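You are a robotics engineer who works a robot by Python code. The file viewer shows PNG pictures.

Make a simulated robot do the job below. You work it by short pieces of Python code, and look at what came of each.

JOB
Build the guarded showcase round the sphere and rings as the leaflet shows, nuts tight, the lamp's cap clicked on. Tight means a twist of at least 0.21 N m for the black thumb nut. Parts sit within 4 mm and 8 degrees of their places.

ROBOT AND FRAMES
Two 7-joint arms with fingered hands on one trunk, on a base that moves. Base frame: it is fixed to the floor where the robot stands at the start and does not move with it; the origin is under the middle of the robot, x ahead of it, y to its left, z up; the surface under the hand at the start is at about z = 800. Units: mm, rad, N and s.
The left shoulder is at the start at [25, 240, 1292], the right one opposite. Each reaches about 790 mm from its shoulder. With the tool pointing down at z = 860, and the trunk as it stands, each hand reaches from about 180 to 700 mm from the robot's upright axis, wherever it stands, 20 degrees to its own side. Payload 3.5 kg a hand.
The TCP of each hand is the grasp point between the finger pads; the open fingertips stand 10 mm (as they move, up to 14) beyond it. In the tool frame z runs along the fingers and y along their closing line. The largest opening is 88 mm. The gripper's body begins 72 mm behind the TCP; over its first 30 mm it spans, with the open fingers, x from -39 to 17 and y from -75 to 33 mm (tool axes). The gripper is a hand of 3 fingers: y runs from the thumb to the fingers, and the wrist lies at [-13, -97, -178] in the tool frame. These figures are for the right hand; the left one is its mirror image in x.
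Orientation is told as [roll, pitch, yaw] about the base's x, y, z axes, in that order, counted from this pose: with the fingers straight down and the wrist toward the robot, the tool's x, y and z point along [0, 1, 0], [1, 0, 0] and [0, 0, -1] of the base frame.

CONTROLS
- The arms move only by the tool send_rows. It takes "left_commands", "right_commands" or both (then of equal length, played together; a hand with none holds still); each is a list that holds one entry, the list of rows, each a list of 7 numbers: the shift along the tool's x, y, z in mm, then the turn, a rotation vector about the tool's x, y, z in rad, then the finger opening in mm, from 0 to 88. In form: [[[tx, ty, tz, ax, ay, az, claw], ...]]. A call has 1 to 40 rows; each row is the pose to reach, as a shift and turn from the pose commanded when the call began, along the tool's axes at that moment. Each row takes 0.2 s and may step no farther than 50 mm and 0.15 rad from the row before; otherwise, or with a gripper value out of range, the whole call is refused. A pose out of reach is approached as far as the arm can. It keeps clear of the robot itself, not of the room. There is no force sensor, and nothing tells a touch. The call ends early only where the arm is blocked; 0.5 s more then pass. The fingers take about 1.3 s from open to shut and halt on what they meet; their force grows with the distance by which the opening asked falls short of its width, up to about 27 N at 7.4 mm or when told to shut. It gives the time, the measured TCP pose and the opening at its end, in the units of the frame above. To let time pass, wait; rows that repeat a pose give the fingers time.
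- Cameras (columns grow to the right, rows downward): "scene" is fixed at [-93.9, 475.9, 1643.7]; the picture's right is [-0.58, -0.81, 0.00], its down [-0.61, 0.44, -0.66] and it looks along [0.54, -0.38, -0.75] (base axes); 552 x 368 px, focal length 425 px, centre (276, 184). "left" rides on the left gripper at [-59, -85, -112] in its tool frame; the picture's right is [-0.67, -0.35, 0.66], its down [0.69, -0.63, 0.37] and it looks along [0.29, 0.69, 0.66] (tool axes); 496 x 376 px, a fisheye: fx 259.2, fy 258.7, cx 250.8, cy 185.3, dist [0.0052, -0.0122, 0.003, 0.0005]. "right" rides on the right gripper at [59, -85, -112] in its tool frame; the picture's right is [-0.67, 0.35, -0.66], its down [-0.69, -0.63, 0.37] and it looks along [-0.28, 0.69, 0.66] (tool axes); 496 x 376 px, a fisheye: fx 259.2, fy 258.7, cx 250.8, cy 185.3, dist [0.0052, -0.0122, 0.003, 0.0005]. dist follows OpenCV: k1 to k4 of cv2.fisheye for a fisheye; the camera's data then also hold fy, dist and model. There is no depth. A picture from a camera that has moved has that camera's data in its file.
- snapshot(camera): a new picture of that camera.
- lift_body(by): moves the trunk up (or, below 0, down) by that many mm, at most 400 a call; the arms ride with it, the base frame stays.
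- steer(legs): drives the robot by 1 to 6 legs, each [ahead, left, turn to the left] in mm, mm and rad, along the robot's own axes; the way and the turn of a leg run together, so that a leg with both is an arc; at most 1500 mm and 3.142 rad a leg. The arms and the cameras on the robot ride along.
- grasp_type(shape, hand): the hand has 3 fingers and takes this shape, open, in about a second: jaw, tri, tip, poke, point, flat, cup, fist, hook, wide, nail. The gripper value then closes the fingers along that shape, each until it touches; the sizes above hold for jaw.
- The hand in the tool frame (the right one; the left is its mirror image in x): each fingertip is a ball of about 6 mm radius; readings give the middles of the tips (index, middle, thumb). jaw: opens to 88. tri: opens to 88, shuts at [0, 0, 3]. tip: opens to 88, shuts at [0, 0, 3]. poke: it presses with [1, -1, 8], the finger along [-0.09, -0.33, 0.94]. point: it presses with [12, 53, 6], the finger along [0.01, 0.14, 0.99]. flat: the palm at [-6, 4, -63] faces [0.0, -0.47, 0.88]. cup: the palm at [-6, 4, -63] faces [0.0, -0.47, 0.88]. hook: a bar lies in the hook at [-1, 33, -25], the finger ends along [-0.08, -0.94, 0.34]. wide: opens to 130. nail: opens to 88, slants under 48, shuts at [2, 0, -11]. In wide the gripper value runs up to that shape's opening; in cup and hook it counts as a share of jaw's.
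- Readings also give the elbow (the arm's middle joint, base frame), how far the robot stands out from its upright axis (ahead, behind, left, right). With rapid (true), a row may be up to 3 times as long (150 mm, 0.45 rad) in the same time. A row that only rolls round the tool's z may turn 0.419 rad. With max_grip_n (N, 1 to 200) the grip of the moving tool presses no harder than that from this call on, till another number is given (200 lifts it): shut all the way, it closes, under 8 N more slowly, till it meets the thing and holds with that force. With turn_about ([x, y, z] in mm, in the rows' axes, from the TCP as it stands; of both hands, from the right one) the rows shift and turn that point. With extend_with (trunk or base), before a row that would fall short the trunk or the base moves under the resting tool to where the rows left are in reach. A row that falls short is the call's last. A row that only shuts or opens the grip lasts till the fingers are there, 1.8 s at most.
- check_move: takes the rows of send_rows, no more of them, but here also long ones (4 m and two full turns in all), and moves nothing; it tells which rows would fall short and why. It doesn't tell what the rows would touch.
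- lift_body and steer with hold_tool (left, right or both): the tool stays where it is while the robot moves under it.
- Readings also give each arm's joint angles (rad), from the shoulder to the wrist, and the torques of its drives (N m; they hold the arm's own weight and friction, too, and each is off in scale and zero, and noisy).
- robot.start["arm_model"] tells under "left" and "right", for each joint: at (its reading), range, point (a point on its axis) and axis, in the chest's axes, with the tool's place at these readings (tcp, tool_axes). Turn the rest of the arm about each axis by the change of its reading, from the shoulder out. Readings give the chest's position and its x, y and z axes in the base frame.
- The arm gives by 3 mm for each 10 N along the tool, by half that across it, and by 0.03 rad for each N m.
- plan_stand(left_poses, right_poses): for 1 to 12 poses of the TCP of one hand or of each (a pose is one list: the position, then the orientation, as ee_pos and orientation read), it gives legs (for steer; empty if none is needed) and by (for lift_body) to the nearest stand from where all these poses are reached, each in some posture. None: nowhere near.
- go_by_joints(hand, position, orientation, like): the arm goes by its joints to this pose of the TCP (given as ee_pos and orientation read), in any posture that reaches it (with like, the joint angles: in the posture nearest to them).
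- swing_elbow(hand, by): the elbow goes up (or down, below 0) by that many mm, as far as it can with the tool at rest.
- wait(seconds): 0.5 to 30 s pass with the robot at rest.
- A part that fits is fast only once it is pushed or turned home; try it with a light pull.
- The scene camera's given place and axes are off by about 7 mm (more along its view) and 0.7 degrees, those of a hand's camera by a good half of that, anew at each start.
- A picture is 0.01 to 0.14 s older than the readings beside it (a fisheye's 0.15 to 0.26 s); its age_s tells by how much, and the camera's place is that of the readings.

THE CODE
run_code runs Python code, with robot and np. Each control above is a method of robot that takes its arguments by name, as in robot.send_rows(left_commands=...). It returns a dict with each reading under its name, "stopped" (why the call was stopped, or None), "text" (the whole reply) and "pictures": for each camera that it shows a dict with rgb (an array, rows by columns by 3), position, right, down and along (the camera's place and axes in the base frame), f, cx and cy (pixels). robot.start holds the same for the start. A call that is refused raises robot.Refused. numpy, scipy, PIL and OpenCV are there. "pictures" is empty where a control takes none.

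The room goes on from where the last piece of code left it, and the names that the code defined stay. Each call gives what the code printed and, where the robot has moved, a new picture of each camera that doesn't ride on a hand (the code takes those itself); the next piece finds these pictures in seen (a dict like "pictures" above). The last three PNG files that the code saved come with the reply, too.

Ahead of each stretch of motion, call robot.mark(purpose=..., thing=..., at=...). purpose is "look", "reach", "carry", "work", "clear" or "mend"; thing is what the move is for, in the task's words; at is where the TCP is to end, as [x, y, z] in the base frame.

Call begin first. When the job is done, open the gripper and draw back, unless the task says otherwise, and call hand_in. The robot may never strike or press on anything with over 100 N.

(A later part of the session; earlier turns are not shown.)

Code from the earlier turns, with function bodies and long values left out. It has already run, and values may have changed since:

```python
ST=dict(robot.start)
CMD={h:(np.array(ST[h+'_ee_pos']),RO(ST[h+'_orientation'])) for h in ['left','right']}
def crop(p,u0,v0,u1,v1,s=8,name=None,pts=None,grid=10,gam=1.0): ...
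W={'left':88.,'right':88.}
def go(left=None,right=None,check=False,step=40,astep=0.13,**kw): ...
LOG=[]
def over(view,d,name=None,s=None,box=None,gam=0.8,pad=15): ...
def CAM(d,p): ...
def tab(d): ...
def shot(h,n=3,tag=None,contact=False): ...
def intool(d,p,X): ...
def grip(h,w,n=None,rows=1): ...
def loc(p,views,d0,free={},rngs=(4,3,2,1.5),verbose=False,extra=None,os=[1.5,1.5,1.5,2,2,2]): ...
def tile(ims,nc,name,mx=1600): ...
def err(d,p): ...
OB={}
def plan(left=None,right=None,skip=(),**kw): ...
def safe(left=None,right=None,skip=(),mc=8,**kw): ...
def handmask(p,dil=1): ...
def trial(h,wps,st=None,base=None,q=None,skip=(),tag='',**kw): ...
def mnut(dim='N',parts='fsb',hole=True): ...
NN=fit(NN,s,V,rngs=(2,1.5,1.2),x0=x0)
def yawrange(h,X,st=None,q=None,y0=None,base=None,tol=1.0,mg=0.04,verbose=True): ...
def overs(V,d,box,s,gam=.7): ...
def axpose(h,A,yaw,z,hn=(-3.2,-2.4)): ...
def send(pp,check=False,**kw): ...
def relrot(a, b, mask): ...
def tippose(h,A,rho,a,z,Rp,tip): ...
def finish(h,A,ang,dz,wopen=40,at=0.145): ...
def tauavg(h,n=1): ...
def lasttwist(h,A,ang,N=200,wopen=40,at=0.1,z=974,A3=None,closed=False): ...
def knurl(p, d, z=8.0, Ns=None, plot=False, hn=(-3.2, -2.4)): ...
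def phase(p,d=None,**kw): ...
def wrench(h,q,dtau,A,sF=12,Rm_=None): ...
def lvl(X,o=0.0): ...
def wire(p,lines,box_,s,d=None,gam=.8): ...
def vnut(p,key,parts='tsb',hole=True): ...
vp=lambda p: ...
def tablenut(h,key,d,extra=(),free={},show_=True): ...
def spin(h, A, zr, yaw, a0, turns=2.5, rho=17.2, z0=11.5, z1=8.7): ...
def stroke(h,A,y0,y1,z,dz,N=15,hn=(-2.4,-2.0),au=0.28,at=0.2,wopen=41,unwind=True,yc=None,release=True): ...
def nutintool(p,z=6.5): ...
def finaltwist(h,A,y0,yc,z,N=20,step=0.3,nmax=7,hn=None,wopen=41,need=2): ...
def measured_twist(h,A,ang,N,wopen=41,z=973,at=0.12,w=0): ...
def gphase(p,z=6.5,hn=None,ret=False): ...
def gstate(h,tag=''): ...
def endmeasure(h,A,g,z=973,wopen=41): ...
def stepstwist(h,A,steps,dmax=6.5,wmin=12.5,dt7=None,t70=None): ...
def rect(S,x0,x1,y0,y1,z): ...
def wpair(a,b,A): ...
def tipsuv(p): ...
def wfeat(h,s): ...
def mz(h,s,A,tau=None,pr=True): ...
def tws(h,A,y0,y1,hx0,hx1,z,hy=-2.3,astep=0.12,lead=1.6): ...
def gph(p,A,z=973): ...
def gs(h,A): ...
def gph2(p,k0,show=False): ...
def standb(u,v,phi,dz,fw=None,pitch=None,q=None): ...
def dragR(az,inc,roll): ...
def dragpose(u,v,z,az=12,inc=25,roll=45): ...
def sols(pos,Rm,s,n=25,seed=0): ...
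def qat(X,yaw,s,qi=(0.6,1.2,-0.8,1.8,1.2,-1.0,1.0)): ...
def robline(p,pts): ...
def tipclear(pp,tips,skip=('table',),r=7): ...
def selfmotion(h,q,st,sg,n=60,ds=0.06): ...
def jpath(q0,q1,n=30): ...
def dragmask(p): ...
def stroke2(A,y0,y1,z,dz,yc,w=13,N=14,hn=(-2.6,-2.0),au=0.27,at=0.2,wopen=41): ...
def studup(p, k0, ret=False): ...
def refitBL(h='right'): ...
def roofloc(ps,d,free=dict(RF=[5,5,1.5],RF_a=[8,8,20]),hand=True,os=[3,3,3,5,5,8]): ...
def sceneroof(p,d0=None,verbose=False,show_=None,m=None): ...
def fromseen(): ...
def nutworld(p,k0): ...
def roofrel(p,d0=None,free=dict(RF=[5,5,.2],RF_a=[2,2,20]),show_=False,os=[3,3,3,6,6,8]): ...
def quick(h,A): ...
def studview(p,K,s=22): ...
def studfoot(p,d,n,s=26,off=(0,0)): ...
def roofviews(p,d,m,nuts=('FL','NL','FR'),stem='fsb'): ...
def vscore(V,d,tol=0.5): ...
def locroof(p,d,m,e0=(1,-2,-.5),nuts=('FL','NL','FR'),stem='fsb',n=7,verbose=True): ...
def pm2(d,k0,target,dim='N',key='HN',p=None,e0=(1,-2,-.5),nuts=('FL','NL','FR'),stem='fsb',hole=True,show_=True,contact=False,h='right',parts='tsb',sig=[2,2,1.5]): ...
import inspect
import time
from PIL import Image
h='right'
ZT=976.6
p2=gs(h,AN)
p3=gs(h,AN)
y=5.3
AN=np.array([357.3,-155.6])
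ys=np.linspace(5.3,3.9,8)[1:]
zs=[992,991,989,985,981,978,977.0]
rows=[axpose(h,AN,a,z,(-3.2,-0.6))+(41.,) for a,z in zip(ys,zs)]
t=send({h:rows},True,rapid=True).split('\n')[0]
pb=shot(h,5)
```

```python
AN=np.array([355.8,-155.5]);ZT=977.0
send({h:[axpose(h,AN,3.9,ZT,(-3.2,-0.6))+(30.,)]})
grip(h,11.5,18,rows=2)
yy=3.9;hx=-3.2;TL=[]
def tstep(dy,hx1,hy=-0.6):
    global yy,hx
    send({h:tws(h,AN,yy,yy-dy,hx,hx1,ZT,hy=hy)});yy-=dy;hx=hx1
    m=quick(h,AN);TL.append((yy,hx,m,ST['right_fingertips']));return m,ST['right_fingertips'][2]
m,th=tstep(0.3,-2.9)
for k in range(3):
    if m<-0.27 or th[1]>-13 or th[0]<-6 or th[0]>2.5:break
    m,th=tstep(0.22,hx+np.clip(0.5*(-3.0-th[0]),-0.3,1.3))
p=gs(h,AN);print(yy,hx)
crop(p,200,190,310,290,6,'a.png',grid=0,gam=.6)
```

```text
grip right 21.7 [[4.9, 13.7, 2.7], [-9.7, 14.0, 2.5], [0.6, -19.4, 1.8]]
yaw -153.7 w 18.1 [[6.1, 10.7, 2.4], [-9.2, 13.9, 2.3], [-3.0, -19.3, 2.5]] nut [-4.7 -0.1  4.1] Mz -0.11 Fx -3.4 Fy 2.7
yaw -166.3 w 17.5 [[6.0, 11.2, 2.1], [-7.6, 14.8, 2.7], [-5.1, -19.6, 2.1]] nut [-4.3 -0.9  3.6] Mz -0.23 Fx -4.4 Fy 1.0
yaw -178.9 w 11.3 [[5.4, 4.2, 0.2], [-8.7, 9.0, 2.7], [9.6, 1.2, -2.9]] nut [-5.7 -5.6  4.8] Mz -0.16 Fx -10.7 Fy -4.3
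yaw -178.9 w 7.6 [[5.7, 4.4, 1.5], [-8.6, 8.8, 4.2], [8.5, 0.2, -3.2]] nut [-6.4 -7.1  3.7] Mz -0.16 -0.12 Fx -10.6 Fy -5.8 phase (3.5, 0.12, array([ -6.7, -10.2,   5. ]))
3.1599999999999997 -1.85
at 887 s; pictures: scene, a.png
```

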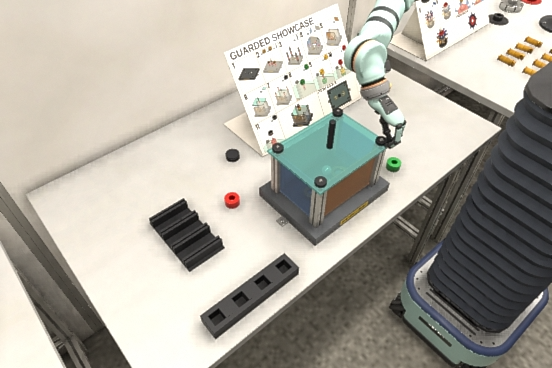

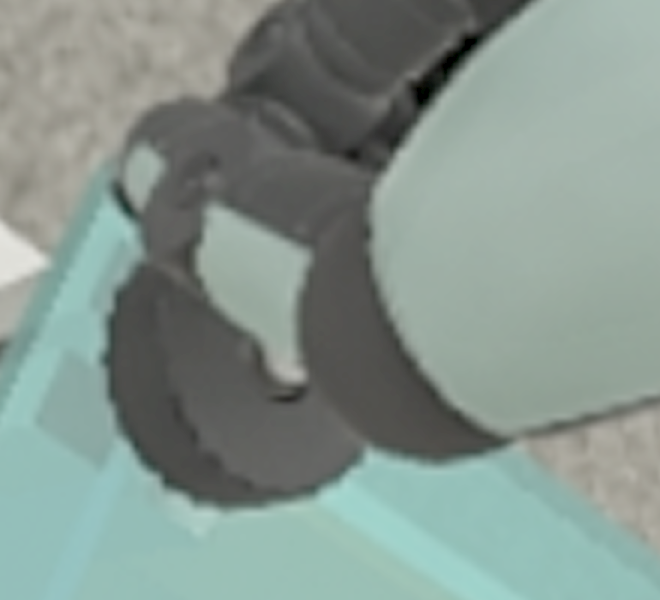

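```python
robot.mark(purpose='mend',thing='near-right thumb nut',at=[float(AN[0]),float(AN[1]),992.0])
y=yy
rows=[axpose(h,AN,y,ZT,(-4.5,-5))+(11.,),axpose(h,AN,y,ZT+1,(-7.5,-9))+(11.,),axpose(h,AN,y,ZT+5,(-7.5,-10))+(11.,),axpose(h,AN,y,986,(-7,-9))+(11.,),axpose(h,AN,y,992,(-5,-6))+(11.,)]
send({h:rows},max_grip_n=8)
quick(h,AN)
send({h:[axpose(h,AN,y,992,(-4,-3))+(25.,),axpose(h,AN,y,992,(-3.3,-1))+(41.,),axpose(h,AN,y,992,(-3.3,-1))+(41.,)]},max_grip_n=200)
time.sleep(.4);pb=shot(h,5);print(ST['right_fingertips'],ST['right_width'],pb['tcp'])
print(sceneroof(shot('scene',5))[:2]);roofrel(pb)
print(nutworld(pb,(-3,-2,21)),phase(pb,hn=(-3,-2),z=21.))
for i in range(250,len(LOG)):
    q=LOG[i];hh=q['h']
    if hh=='scene' or not 972<q['tcp'][2]<982 or q['st'][hh+'_width']>26:continue
    A=(q['tcp']+q['Rt']@np.array([-3.5*(1 if hh=='right' else -1),-1.5,0]))[:2];m=mz(hh,q['st'],A)
    if m[0]<-0.15:print(i,hh,np.round(q['tcp']),q['st'][hh+'_width'],q['st'][hh+'_fingertips'],'Mz',round(m[0],2),'Fx',round(m[3][1]/.18,1),'Fy',round(-m[3][0]/.18,1))
Image.fromarray(pb['rgb']).resize((992,752),Image.LANCZOS).save('a.png')
```

```text
yaw -178.9 w 11.8 [[5.2, 10.6, 3.2], [-8.8, 11.0, 3.7], [-7.9, -18.0, 2.1]] nut [-4.5 -6.8 17.1] Mz 0.07 Fx 0.2 Fy -0.3
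[[5.6, 26.5, 4.4], [-8.5, 25.6, 2.9], [0.1, -27.1, 3.2]] 38.9 [ 354.6 -158.5  992.4]
(array([ 1.97, -2.06]), 3.2)
442 right yaw -3.12 roof-plate uv [  0.44   0.1  135.61] [-0.3 -0.3  1. ] n [30, 21] rms [0.23, 0.07] own [-1.1  0.8 -3.3  1.4  3.7  1.9]
(array([ 358.7, -155.7,  972.2]), array([-2.7, -4.1, 20.2])) (3.4, 0.12)
295 right [342.  49. 977.] 17.4 [[5.3, 10.2, 3.1], [-7.9, 14.6, 3.2], [-3.3, -19.7, 1.8]] Mz -0.19 Fx -6.2 Fy -2.2
302 right [339.  48. 977.] 15.2 [[6.2, 10.9, 3.1], [-9.2, 15.9, 4.5], [-3.0, -19.6, 2.5]] Mz -0.21 Fx -4.7 Fy -1.7
326 left [478.  56. 976.] 14.7 [[-3.0, 11.5, 3.3], [10.2, 9.7, 2.8], [-3.6, -16.8, 2.4]] Mz -0.35 Fx 0.1 Fy -0.2
327 left [475.  57. 977.] 12.7 [[-4.4, 11.7, 2.0], [10.1, 10.2, 4.3], [-3.9, -17.7, 3.2]] Mz -0.33 Fx 3.3 Fy -2.7
348 right [338.  48. 976.] 17.8 [[5.1, 11.1, 2.4], [-9.6, 14.2, 2.8], [-1.6, -20.2, 2.1]] Mz -0.26 Fx -5.4 Fy 0.0
353 right [339.  47. 978.] 18.9 [[6.0, 14.7, 3.5], [-8.8, 13.3, 3.2], [-1.9, -19.3, 1.9]] Mz -0.2 Fx -0.6 Fy 3.4
362 right [338.  46. 979.] 18.6 [[6.0, 12.4, 2.9], [-7.8, 14.5, 2.8], [0.6, -17.7, 2.2]] Mz -0.2 Fx -7.8 Fy 0.7
363 right [339.  47. 978.] 19.1 [[6.0, 12.4, 2.9], [-7.8, 15.8, 3.4], [1.0, -17.6, 1.8]] Mz -0.29 Fx -10.8 Fy -1.3
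400 right [ 494. -144.  978.] 21.5 [[6.0, 13.6, 3.4], [-9.7, 17.2, 3.0], [-3.2, -17.6, 2.9]] Mz -0.18 Fx -1.6 Fy 2.2
403 right [ 497. -142.  977.] 18.6 [[6.8, 13.7, 2.9], [-9.2, 14.1, 1.9], [-1.8, -17.6, 1.9]] Mz -0.23 Fx -5.8 Fy 3.1
404 right [ 496. -143.  978.] 18.6 [[6.1, 12.5, 2.8], [-8.7, 15.1, 2.2], [5.2, -16.3, 2.0]] Mz -0.24 Fx -8.9 Fy 1.6
411 right [ 504. -140.  978.] 16.7 [[6.2, 9.0, 2.3], [-9.0, 16.5, 3.3], [-2.9, -16.8, 3.2]] Mz -0.29 Fx -11.7 Fy 3.9
412 right [ 506. -140.  976.] 16.9 [[5.4, 6.3, 1.0], [-9.0, 14.8, 2.0], [7.7, -8.3, -0.2]] Mz -0.21 Fx -13.2 Fy -0.3
430 right [ 359. -158.  977.] 18.4 [[6.0, 12.9, 2.3], [-8.8, 15.7, 2.5], [-3.3, -17.9, 2.1]] Mz -0.17 Fx -3.1 Fy 1.7
434 right [ 361. -151.  977.] 14.3 [[6.0, 10.3, 2.7], [-8.6, 14.4, 3.4], [-1.4, -13.0, 1.8]] Mz -0.2 Fx -9.3 Fy 2.7
at 889 s; pictures: scene, a.png
```

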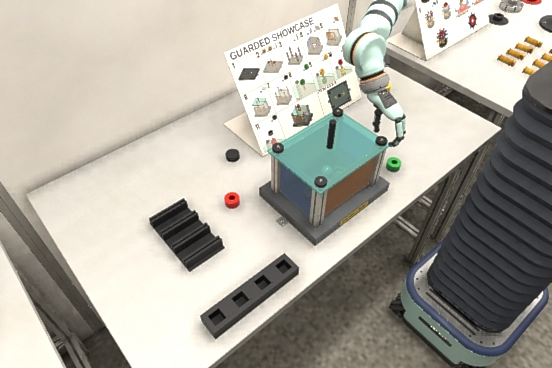

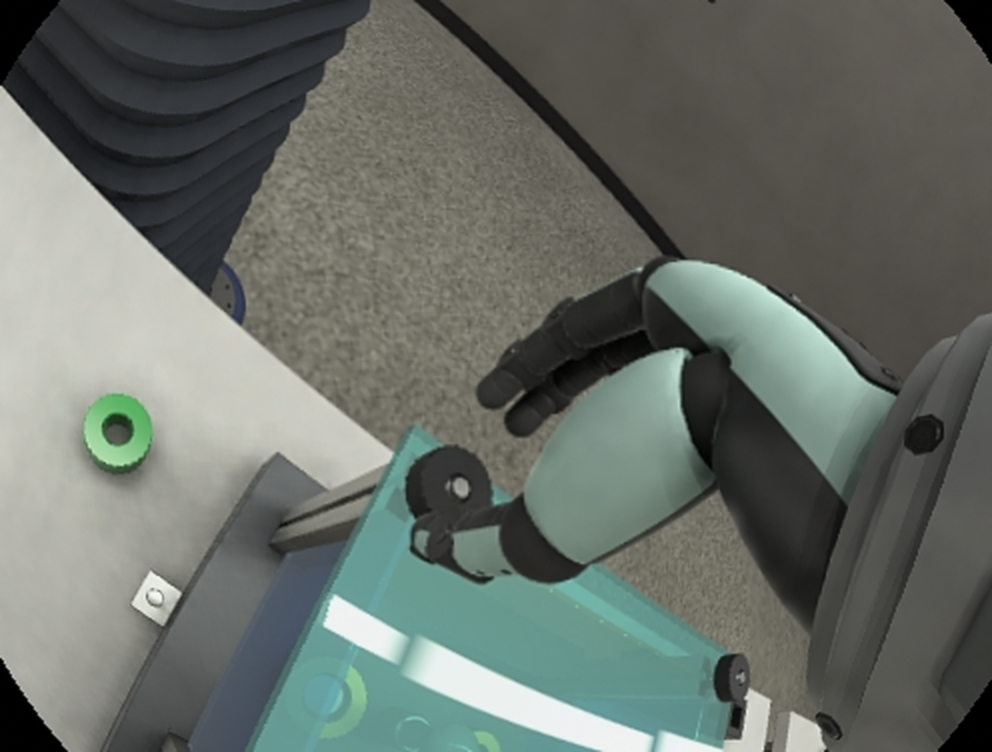

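```python
robot.mark(purpose='work',thing='near-right thumb nut',at=[float(AN[0]),float(AN[1]),977.0])
AN=np.array([358.3,-154.8])
ys=np.linspace(3.16,4.2,7)[1:];zs=[991.5,989,985,981,978,977.0]
rows=[axpose(h,AN,a,z,(-2.2,-1.0))+(41.,) for a,z in zip(ys,zs)]
t=send({h:rows},True,rapid=True).split('\n')[0];assert 'every' in t,t
send({h:rows},rapid=True);time.sleep(.4)
pb=shot(h,5)
print(pb['tcp'],CMD[h][0],studup(pb,(-3,-1,7)),phase(pb,hn=(-3,-1),z=7.),mz(h,ST,AN)[0])
tile([crop(pb,200,190,310,290,6,grid=0,gam=.6),Image.fromarray(pb['rgb'])],2,'a.png')
```

```text
[ 359.3 -156.5  977.6] [ 359.73 -156.75  977.  ] (1.9, array([-2.2, -0.8,  7.6])) (4.9, 0.13) -0.04145650877316496
at 891 s; pictures: scene, a.png
```

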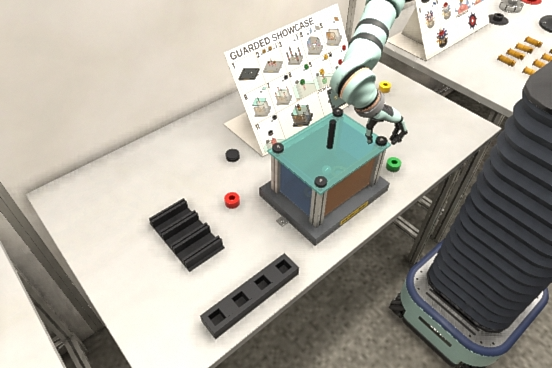

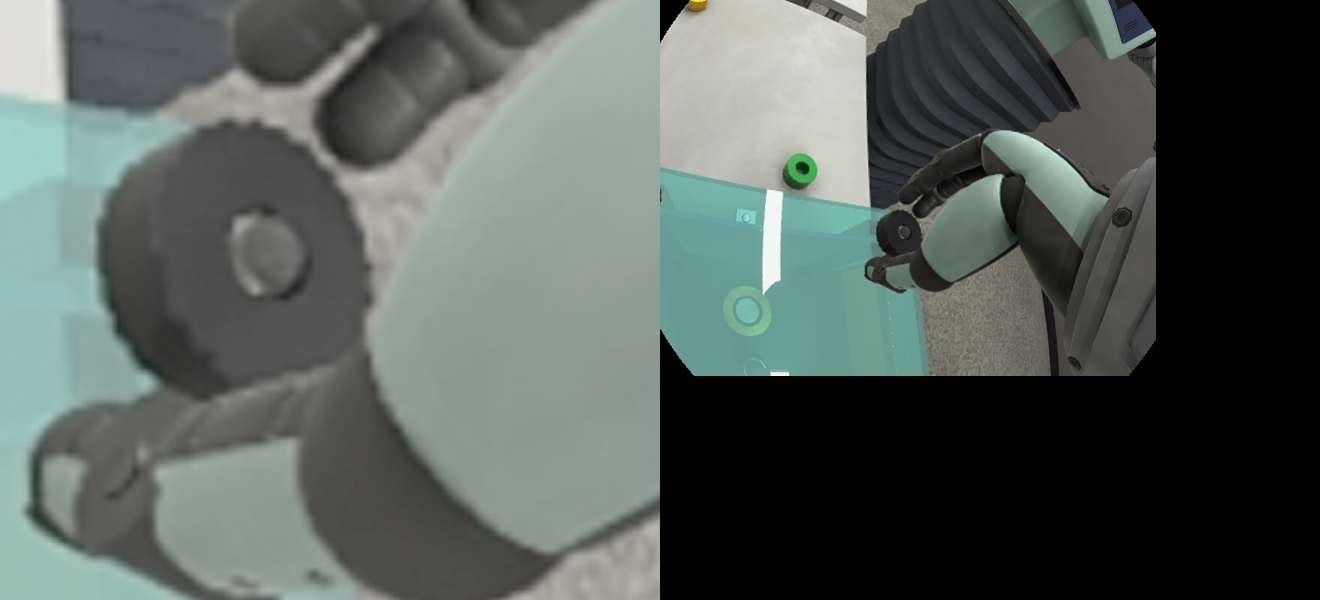

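```python
grip(h,11.5,17,rows=2)
yy=4.2;hx=-2.2
m,th=tstep(0.22,-1.8,hy=-1.0)
W[h]=10.
send({h:tws(h,AN,yy,yy-0.2,hx,-1.0,ZT,hy=-1.0)},max_grip_n=25);yy-=0.2;hx=-1.0
quick(h,AN)
p=gs(h,AN);print(yy,hx)
crop(p,200,190,310,290,6,'a.png',grid=0,gam=.6)
```

```text
grip right 20.5 [[5.3, 14.9, 3.0], [-8.6, 16.0, 3.2], [-0.3, -17.7, 1.9]]
yaw -132.0 w 18.8 [[4.0, 13.7, 2.4], [-8.7, 17.3, 3.6], [-2.5, -17.0, 1.5]] nut [-2.  -1.2  3.7] Mz -0.11 Fx -3.6 Fy 3.4
yaw -143.4 w 18.1 [[6.0, 13.4, 1.5], [-10.0, 16.4, 1.6], [-5.4, -17.0, 1.6]] nut [-2.5 -1.1  3.2] Mz -0.31 Fx -5.6 Fy 4.1
yaw -143.4 w 17.3 [[7.3, 13.4, 2.0], [-10.0, 16.4, 1.6], [-4.2, -17.3, 1.7]] nut [-2.2 -1.1  3.3] Mz -0.31 -0.26 Fx -4.4 Fy 4.2 phase (4.1, 0.09, array([-3.4, -0. ,  7.3]))
3.78 -1.0
at 894 s; pictures: scene, a.png
```

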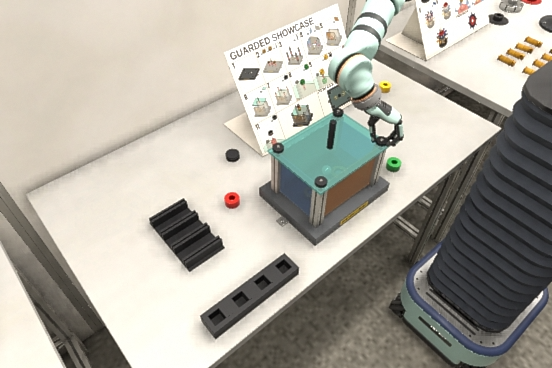

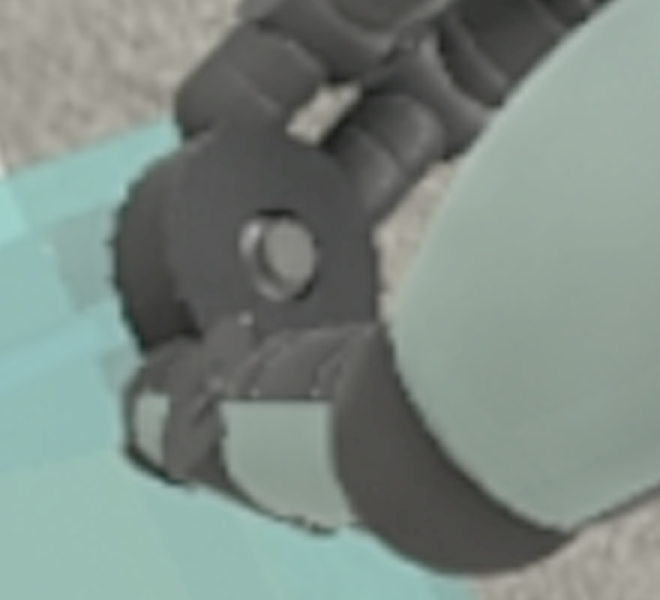

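```python
robot.mark(purpose='clear',thing='near-right thumb nut',at=[float(AN[0]),float(AN[1]),995.0])
rows=[axpose(h,AN,yy+0.08,ZT,(-1.8,-1))+(22.,),axpose(h,AN,yy+0.08,ZT,(-2.2,-1))+(33.,),axpose(h,AN,yy+0.08,ZT+1,(-2.2,-1))+(42.,),axpose(h,AN,yy+0.04,985,(-2.2,-1))+(46.,),axpose(h,AN,yy-0.05,996,(-2.2,-1))+(50.,)]
send({h:rows},max_grip_n=200);time.sleep(.4)
pb=shot(h,5);print(ST['right_fingertips'],ST['right_width'],pb['tcp'])
print(sceneroof(shot('scene',5))[:2]);roofrel(pb)
print(nutworld(pb,(-3,-2,25)),phase(pb,hn=(-3,-2),z=25.))
Image.fromarray(pb['rgb']).resize((992,752),Image.LANCZOS).save('a.png')
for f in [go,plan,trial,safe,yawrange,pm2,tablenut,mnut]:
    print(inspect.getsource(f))
print({k:v for k,v in OB.items()})
```

```text
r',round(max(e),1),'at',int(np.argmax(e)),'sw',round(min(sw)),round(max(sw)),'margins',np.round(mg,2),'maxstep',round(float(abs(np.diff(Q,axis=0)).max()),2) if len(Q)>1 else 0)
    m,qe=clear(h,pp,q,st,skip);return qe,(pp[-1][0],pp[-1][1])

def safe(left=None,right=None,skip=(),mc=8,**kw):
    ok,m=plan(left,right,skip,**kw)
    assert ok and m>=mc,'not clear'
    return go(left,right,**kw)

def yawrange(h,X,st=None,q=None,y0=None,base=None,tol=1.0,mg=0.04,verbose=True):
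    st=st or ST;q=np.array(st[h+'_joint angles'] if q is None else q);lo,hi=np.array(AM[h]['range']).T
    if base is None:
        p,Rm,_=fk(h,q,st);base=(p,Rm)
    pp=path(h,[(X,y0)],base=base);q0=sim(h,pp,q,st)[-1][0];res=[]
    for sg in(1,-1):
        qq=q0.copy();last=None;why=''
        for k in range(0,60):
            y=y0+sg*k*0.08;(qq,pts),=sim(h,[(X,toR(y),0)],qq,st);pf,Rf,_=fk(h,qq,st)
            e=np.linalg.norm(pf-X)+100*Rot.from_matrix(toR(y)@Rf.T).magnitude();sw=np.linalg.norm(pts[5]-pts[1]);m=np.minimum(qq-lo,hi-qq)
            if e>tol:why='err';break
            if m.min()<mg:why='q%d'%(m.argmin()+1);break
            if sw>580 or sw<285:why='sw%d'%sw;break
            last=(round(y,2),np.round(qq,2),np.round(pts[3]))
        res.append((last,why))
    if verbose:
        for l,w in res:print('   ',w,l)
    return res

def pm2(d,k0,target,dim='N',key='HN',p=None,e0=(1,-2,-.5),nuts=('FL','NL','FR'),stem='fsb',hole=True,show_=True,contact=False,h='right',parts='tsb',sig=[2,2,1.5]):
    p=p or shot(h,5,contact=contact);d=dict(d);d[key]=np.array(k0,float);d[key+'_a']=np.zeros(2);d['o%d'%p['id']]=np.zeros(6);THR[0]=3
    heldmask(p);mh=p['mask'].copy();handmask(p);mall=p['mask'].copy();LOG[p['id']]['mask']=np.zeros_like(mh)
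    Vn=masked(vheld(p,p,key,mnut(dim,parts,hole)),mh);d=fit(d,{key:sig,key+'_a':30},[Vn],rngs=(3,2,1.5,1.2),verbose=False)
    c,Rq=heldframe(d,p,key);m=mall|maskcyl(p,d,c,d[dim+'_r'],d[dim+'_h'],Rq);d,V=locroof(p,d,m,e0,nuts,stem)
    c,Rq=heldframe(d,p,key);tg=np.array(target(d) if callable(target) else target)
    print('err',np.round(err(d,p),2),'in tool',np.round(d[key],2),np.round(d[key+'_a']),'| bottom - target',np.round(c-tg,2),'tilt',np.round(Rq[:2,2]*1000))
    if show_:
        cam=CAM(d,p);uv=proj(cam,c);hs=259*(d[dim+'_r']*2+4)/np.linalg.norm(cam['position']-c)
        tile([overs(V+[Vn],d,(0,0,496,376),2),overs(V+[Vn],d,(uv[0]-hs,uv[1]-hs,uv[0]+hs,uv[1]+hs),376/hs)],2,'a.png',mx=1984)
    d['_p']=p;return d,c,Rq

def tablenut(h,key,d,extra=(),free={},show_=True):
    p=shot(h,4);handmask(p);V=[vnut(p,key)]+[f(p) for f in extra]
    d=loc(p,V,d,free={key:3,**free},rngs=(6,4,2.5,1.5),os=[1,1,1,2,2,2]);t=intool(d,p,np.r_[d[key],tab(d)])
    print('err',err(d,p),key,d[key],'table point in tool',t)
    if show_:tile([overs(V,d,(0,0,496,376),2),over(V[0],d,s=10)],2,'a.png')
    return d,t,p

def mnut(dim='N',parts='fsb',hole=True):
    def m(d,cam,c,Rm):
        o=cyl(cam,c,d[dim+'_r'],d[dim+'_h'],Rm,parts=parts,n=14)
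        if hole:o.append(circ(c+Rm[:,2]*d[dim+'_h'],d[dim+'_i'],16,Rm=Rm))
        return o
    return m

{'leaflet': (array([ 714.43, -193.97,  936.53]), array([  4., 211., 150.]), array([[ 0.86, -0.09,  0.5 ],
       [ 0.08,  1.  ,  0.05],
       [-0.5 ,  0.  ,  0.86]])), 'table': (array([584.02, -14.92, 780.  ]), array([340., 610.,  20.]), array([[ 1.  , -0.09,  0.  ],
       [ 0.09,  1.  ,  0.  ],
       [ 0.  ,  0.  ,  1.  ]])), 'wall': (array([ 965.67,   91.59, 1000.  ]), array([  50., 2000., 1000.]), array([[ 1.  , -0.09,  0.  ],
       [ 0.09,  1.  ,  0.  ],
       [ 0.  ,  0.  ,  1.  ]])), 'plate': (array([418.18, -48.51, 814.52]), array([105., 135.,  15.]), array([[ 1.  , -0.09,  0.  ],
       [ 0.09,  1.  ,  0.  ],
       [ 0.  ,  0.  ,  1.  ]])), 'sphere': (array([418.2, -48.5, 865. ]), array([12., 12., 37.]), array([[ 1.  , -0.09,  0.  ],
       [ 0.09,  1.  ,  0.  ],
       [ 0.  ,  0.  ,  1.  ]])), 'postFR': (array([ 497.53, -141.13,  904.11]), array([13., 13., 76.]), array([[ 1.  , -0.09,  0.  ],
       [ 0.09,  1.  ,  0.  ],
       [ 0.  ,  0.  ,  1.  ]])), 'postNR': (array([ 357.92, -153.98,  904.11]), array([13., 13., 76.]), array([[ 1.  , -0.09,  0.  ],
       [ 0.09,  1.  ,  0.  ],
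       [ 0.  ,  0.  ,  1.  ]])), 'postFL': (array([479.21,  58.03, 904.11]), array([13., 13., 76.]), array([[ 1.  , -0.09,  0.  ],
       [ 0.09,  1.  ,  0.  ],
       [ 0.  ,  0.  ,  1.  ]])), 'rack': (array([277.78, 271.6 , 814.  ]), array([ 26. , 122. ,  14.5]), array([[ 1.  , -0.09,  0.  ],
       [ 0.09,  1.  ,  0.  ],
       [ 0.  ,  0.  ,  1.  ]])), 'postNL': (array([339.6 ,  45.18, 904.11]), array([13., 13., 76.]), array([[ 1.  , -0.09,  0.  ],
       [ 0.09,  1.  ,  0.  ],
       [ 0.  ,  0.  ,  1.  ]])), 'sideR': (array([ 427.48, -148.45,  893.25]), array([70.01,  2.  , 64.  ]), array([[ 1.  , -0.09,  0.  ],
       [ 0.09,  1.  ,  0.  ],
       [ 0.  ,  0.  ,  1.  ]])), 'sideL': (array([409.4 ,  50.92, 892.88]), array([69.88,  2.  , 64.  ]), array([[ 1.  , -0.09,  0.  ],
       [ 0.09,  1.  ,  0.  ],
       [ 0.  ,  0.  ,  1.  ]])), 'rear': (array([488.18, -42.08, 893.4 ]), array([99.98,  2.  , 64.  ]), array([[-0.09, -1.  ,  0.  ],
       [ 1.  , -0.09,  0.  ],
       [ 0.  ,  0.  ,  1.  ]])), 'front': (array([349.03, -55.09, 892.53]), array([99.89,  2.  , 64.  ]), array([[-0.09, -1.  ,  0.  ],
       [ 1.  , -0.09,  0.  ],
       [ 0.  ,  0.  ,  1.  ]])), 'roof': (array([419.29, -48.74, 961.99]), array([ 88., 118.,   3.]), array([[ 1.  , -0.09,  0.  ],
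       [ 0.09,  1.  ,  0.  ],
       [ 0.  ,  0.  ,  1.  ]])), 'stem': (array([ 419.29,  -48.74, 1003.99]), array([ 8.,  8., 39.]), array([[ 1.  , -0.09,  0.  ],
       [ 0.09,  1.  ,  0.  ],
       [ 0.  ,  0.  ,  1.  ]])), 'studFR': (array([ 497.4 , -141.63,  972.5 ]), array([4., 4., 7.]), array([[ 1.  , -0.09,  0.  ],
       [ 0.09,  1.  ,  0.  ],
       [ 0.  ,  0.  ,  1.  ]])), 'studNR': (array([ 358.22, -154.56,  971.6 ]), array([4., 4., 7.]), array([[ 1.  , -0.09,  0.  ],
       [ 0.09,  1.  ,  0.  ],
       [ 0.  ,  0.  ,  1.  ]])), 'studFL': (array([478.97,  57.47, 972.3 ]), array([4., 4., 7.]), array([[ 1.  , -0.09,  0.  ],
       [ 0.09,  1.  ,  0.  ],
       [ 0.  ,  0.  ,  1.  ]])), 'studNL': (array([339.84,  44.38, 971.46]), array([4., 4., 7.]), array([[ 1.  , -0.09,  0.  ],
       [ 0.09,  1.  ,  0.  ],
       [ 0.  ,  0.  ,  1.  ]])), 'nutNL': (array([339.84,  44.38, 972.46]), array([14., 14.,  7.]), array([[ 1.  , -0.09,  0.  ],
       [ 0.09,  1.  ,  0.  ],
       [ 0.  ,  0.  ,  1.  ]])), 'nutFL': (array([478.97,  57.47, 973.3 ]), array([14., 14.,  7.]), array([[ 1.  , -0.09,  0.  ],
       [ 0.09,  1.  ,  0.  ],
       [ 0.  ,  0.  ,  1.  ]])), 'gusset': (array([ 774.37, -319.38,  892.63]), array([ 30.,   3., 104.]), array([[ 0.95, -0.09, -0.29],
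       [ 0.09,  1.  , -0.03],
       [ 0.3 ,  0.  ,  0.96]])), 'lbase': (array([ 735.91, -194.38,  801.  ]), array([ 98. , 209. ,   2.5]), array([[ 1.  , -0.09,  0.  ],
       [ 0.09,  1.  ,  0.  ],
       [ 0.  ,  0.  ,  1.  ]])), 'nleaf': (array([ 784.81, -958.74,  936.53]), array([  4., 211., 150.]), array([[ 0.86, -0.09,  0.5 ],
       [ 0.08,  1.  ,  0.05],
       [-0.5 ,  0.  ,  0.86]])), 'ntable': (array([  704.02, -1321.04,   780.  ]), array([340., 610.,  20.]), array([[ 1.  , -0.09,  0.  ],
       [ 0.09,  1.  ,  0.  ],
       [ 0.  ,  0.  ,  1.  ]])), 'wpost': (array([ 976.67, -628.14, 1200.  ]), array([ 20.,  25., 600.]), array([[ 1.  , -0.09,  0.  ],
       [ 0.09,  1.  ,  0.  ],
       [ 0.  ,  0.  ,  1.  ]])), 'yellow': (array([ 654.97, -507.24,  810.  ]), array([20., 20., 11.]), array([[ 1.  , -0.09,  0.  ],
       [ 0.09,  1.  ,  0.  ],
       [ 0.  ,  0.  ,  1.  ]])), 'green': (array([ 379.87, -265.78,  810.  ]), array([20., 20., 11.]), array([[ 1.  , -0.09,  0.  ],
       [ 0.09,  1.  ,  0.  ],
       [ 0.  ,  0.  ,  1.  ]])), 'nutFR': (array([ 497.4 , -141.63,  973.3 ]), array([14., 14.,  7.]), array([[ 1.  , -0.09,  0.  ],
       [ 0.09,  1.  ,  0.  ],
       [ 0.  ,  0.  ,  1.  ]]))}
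at 896 s; pictures: scene, a.png
```

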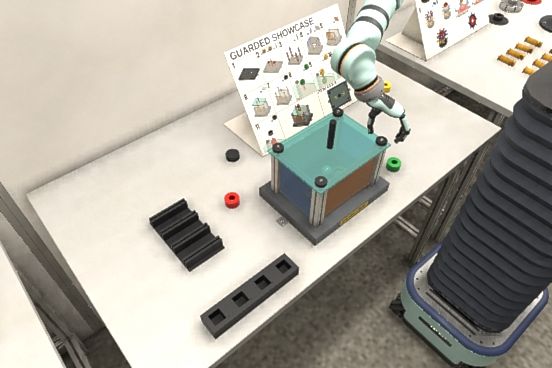

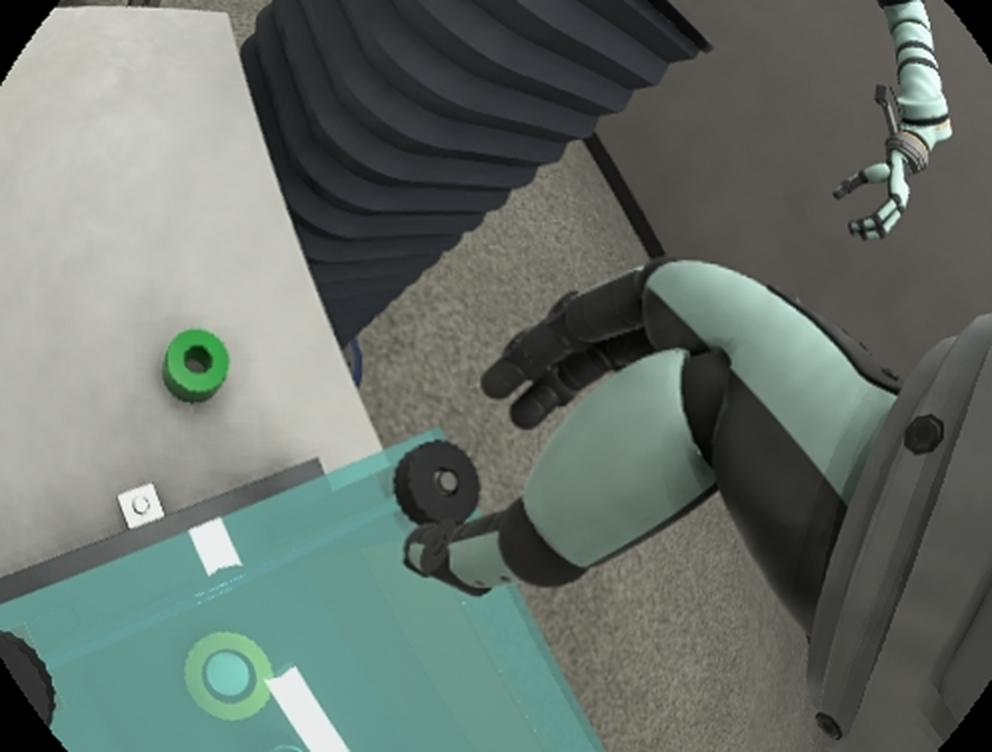

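```python
print(sceneroof(shot('scene',5))[:2]);roofrel(pb)
print(phase(pb,hn=(-3,-2),z=25.))
```

```text
(array([ 1.65, -2.18]), -1.2)
446 right yaw -2.55 roof-plate uv [ -0.92   0.81 135.6 ] [0.3 0.  1.9] n [30, 19] rms [0.12, 0.19] own [-1.2  1.4  0.2 -1.2  2.   2.5]
(2.7, 0.13)
at 896 s; pictures: none, as the robot has not moved
```

```python
OB['nutNR']=(np.array([358.3,-154.8,973.]),np.array([14.,14,7]),OB['nutFR'][2])
print({k:np.round(NN[k],1) for k in NN if k[0] in 'TC' and not k.startswith('o')})
print(np.round(ST['right_joint angles'],2))
for X,y in(([379.9,-265.8,900],2.5),([379.9,-265.8,812],2.3),([655,-507.2,812],2.0),([655,-507.2,900],2.0),([419.3,-48.7,1070],2.8),([419.3,-48.7,980],2.8)):
    print(X);yawrange('right',np.array(X,float),y0=y)
# best earlier leaflet picture
c=[(i,q['h'],np.round(q['tcp'])) for i,q in enumerate(LOG) if q['h']!='scene' and i in (438,)]
crop(LOG[438],0,0,260,100,6,'a.png',grid=0)
crop(LOG[432],170,0,420,150,6,'b.png',grid=0)
```

```text
{'Tt': np.float64(3.0), 'TFR': array([ 497.4, -141.6,  959.5]), 'TFR_a': array([ 3. , -2.2, -8.7]), 'TNR': array([ 358.2, -154.6,  958.6]), 'TNR_a': array([ 2.4, -1. , 15.6]), 'TFL': array([479. ,  57.5, 959.3]), 'TFL_a': array([ 1.3,  1.1, 11.3]), 'TNL': array([339.8,  44.4, 958.5]), 'TNL_a': array([ 3.1,  0.1, -7.3]), 'TG': array([ 379.9, -265.8]), 'TY': array([ 655. , -507.2]), 'TR': array([529.4, 167.5]), 'T_r': np.float64(19.4), 'T_h': np.float64(21.4), 'T_i': np.float64(8.5), 'CP': array([673.6,  79. ]), 'C_r': np.float64(19.8), 'C_h': np.float64(15.6), 'C_i': np.int64(1)}
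[ 0.7   1.06 -0.88  1.43 -1.77  1.73  0.85]
[379.9, -265.8, 900]
    q5 (6.34, array([ 1.13,  0.91, -2.02,  1.98, -2.78,  1.79, -0.5 ]), array([ 485., -280., 1283.]))
    q7 (2.02, array([-0.37,  0.81, -0.23,  2.05, -2.75,  0.9 ,  2.93]), array([ 544., -604., 1144.]))
[379.9, -265.8, 812]
    q5 (6.46, array([ 1.01,  0.72, -2.12,  1.68, -2.81,  1.57, -0.44]), array([ 449., -282., 1227.]))
    err (1.9, array([-0.36,  0.53, -0.21,  1.76, -2.82,  0.75,  2.82]), array([ 477., -616., 1094.]))
[655, -507.2, 812]
    q5 (5.6, array([-0.19,  1.36, -1.09,  1.64, -2.78,  1.23, -0.42]), array([ 618., -542., 1260.]))
    q7 (-1.28, array([-0.35,  0.28,  0.63,  1.45,  0.67, -2.16,  2.93]), array([ 432., -623., 1074.]))
[655, -507.2, 900]
    q5 (5.68, array([-0.47,  1.61, -0.79,  1.97, -2.8 ,  1.29, -0.45]), array([ 630., -554., 1343.]))
    q1 (1.84, array([-1.1 ,  0.96,  0.22,  1.53, -0.88,  0.65,  1.24]), array([ 560., -739., 1290.]))
[419.3, -48.7, 1070]
    sw581 (3.76, array([ 1.14,  0.86, -1.15,  0.6 , -1.86,  2.19,  0.19]), array([ 465., -263., 1303.]))
    q7 (1.92, array([ 0.39,  1.02, -0.28,  1.68, -2.47,  1.3 ,  2.88]), array([ 562., -403., 1211.]))
[419.3, -48.7, 980]
    sw583 (3.36, array([ 0.92,  0.81, -0.9 ,  0.59, -1.76,  1.8 ,  0.63]), array([ 472., -286., 1245.]))
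    q7 (2.0, array([ 0.39,  1.  , -0.5 ,  1.5 , -2.29,  0.96,  2.83]), array([ 556., -403., 1201.]))
at 896 s; pictures: a.png, b.png
```

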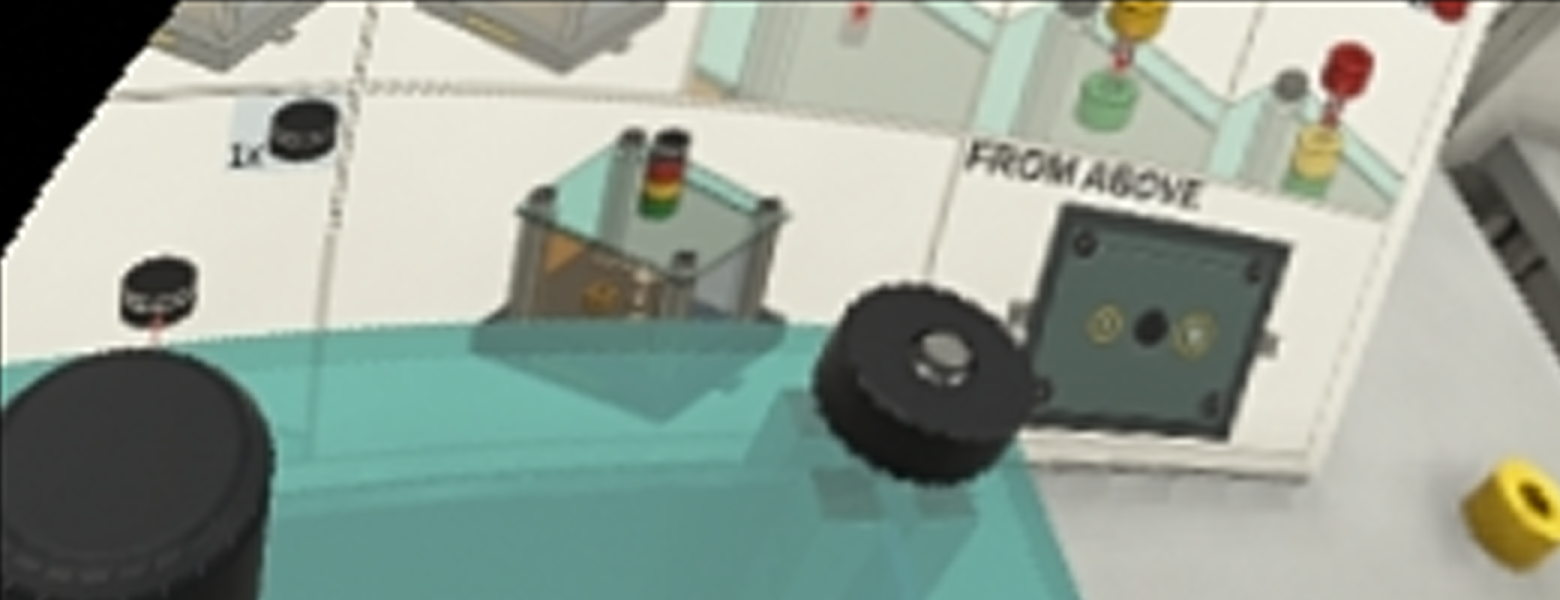

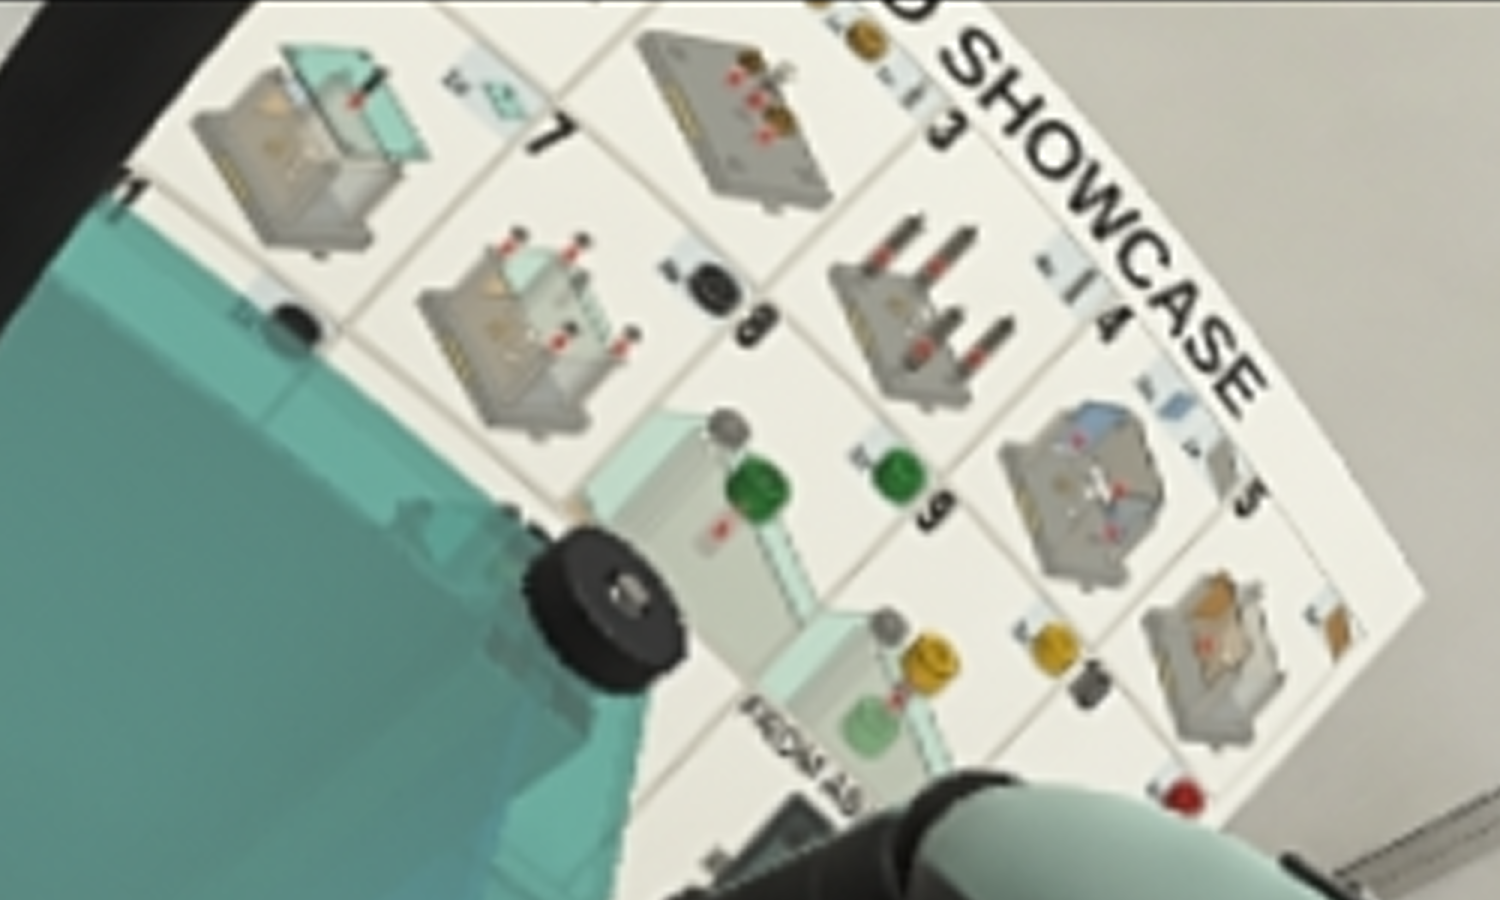

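```python
def tp(xy,yaw,z,hn=(-1.8,-0.5),h='right'):return axpose(h,np.array(xy,float),yaw,z,hn)[0]
G0=NN['TG']
wps=[([366,-200,1005],3.4,56),(tp(G0,2.8,975),2.8,60),(tp(G0,2.4,900),2.4,60),(tp(G0,2.4,848),2.4,60)]
qe,b=trial('right',wps,astep=0.14)
qe,b=trial('right',[(tp(G0,2.4,816),2.4,60)],base=b,q=qe,skip=('green','table'))
S0=NN['RF'][:2]
qe,b=trial('right',[(tp(G0,2.4,980),2.4,39),([390,-200,1060],2.4,39),(tp(S0,2.4,1072),2.4,39)],base=b,q=qe,skip=('green','table'))
qe,b=trial('right',[(tp(S0,2.4,986),2.4,39)],base=b,q=qe,skip=('stem',));print(np.round(qe,2))
```

```text
12 rows; max err 0.4 at 9 sw 357 472 margins [0.92 1.28 1.73 0.48 0.63 1.18 0.49] maxstep 0.18
  right elbow z min 1162 end [ 566.62 -551.66 1161.76] q [-0.2   0.95 -0.49  1.79 -2.2   0.65  2.42] | clear {}
 1 rows; max err 0.1 at 0 sw 438 438 margins [0.99 1.3  2.03 0.85 0.72 2.28 0.67] maxstep 0
  right elbow z min 1147 end [ 554.53 -546.15 1147.02] q [-0.16  0.89 -0.53  1.67 -2.14  0.59  2.33] | clear {}
 12 rows; max err 0.5 at 9 sw 322 470 margins [0.87 1.26 2.06 0.33 0.6  1.63 0.33] maxstep 0.17
  right elbow z min 1156 end [ 569.83 -383.95 1248.65] q [ 0.53  1.13 -0.46  1.49 -1.94  1.23  2.24] | clear {}
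 4 rows; max err 0.4 at 3 sw 473 496 margins [1.62 1.39 2.07 1.04 0.92 1.66 0.78] maxstep 0.06
  right elbow z min 1207 end [ 548.96 -385.42 1207.14] q [ 0.46  0.99 -0.5   1.34 -1.94  1.1   2.13] | clear {}
[ 0.46  0.99 -0.5   1.34 -1.94  1.1   2.13]
at 896 s; pictures: none, as the robot has not moved
```

```python
robot.mark(purpose='reach',thing='green tier',at=[float(G0[0]),float(G0[1]),816.0])
safe(right=wps,astep=0.14)
def vtier(p,key,dim='T',parts='tsb',hole=True):
    def v(d):
        cam=CAM(d,p);return cam,mnut(dim,parts,hole)(d,cam,np.r_[d[key],tab(d)],np.eye(3))
    return v
def tabletier(h,key,d,dim='T',hole=True,p=None,parts='tsb',free={}):
    p=p or shot(h,4);handmask(p);V=[vtier(p,key,dim,parts,hole)]
    d=loc(p,V,d,free={key:4,**free},rngs=(6,4,2.5,1.5),os=[1,1,1,2,2,2]);t=intool(d,p,np.r_[d[key],tab(d)])
    print('err',err(d,p),key,d[key],'table point in tool',t,'tcp',p['tcp'],'cmd',CMD[h][0])
    tile([overs(V,d,(0,0,496,376),2),over(V[0],d,s=8)],2,'a.png')
    return d,t,p
time.sleep(.4)
dG,t,p=tabletier('right','TG',NN)
```

```text
12 rows: every row is in reach
  right elbow z min 1162 end [ 566.62 -551.66 1161.76] q [-0.2   0.95 -0.49  1.79 -2.2   0.65  2.42] | clear {}
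t 900.0
right cmd [ 378.28 -266.77  848.  ] [0.  0.  2.4] read-cmd [-1.28  1.77  1.  ] [ 2.  1. -2.] fk-cmd [-1.59  0.24  1.86] w 60.4 
   elb [568.2, -551.8, 1159.1] q [-0.199, 0.942, -0.475, 1.794, -2.22, 0.658, 2.424] tau [1.83, 8.68, 3.83, 3.22, 0.12, -0.17, 0.02]
err [-0.38  0.95 -0.39] TG [ 380.19 -266.85] table point in tool [-0.77 -2.43 48.29] tcp [ 377. -265.  849.] cmd [ 378.28 -266.77  848.  ]
at 900 s; pictures: scene, a.png
```

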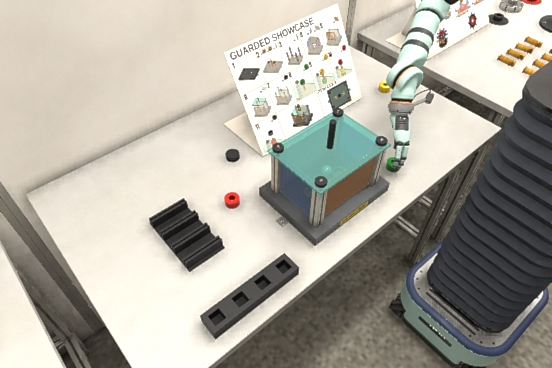

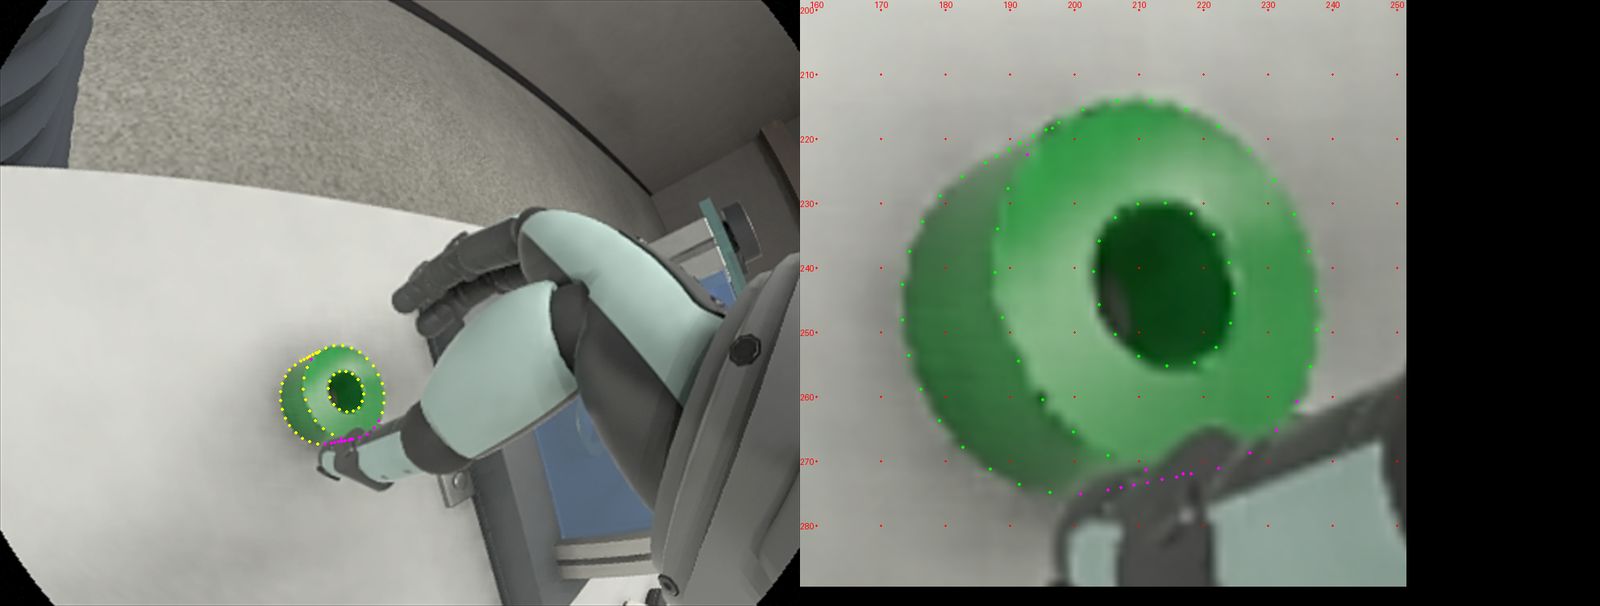

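```python
def pick(h,t,want,wopen=52,N=9):
    p0,Rm=CMD[h];dd=np.array(t)-np.array(want);tgt=p0+Rm@dd
    go(**{h:[(p0+Rm@np.array([dd[0],dd[1],dd[2]*.55]),Rm,max(W[h]-4,wopen),18),(tgt,Rm,wopen,14)]})
    p=shot(h,3);return p
p=pick('right',t,(-1.8,-0.9,16.9))
dG,t,p=tabletier('right','TG',dG,p=None)
grip('right',0,9)
p=shot('right',4,contact=True)
crop(p,190,170,320,300,6,'b.png',grid=0)
```

```text
t 901.1
right cmd [ 378.71 -268.56  816.61] [0.  0.  2.4] read-cmd [-0.61  2.26 -0.11] [ 2.  1. -2.] fk-cmd [-0.84  0.77  0.99] w 51.2 
   elb [553.3, -551.5, 1144.3] q [-0.175, 0.881, -0.513, 1.672, -2.154, 0.6, 2.323] tau [1.65, 7.84, 3.81, 3.53, 0.03, -0.08, 0.15]
err [-0.64  1.16 -0.5 ] TG [ 380.74 -266.59] table point in tool [-2.4  -1.44 16.79] tcp [ 378.1 -266.3  816.5] cmd [ 378.71 -268.56  816.61]
grip right 33.5 [[4.6, 20.8, 3.4], [-8.9, 22.0, 2.8], [-0.5, -24.4, 2.9]]
at 902 s; pictures: scene, a.png, b.png
```

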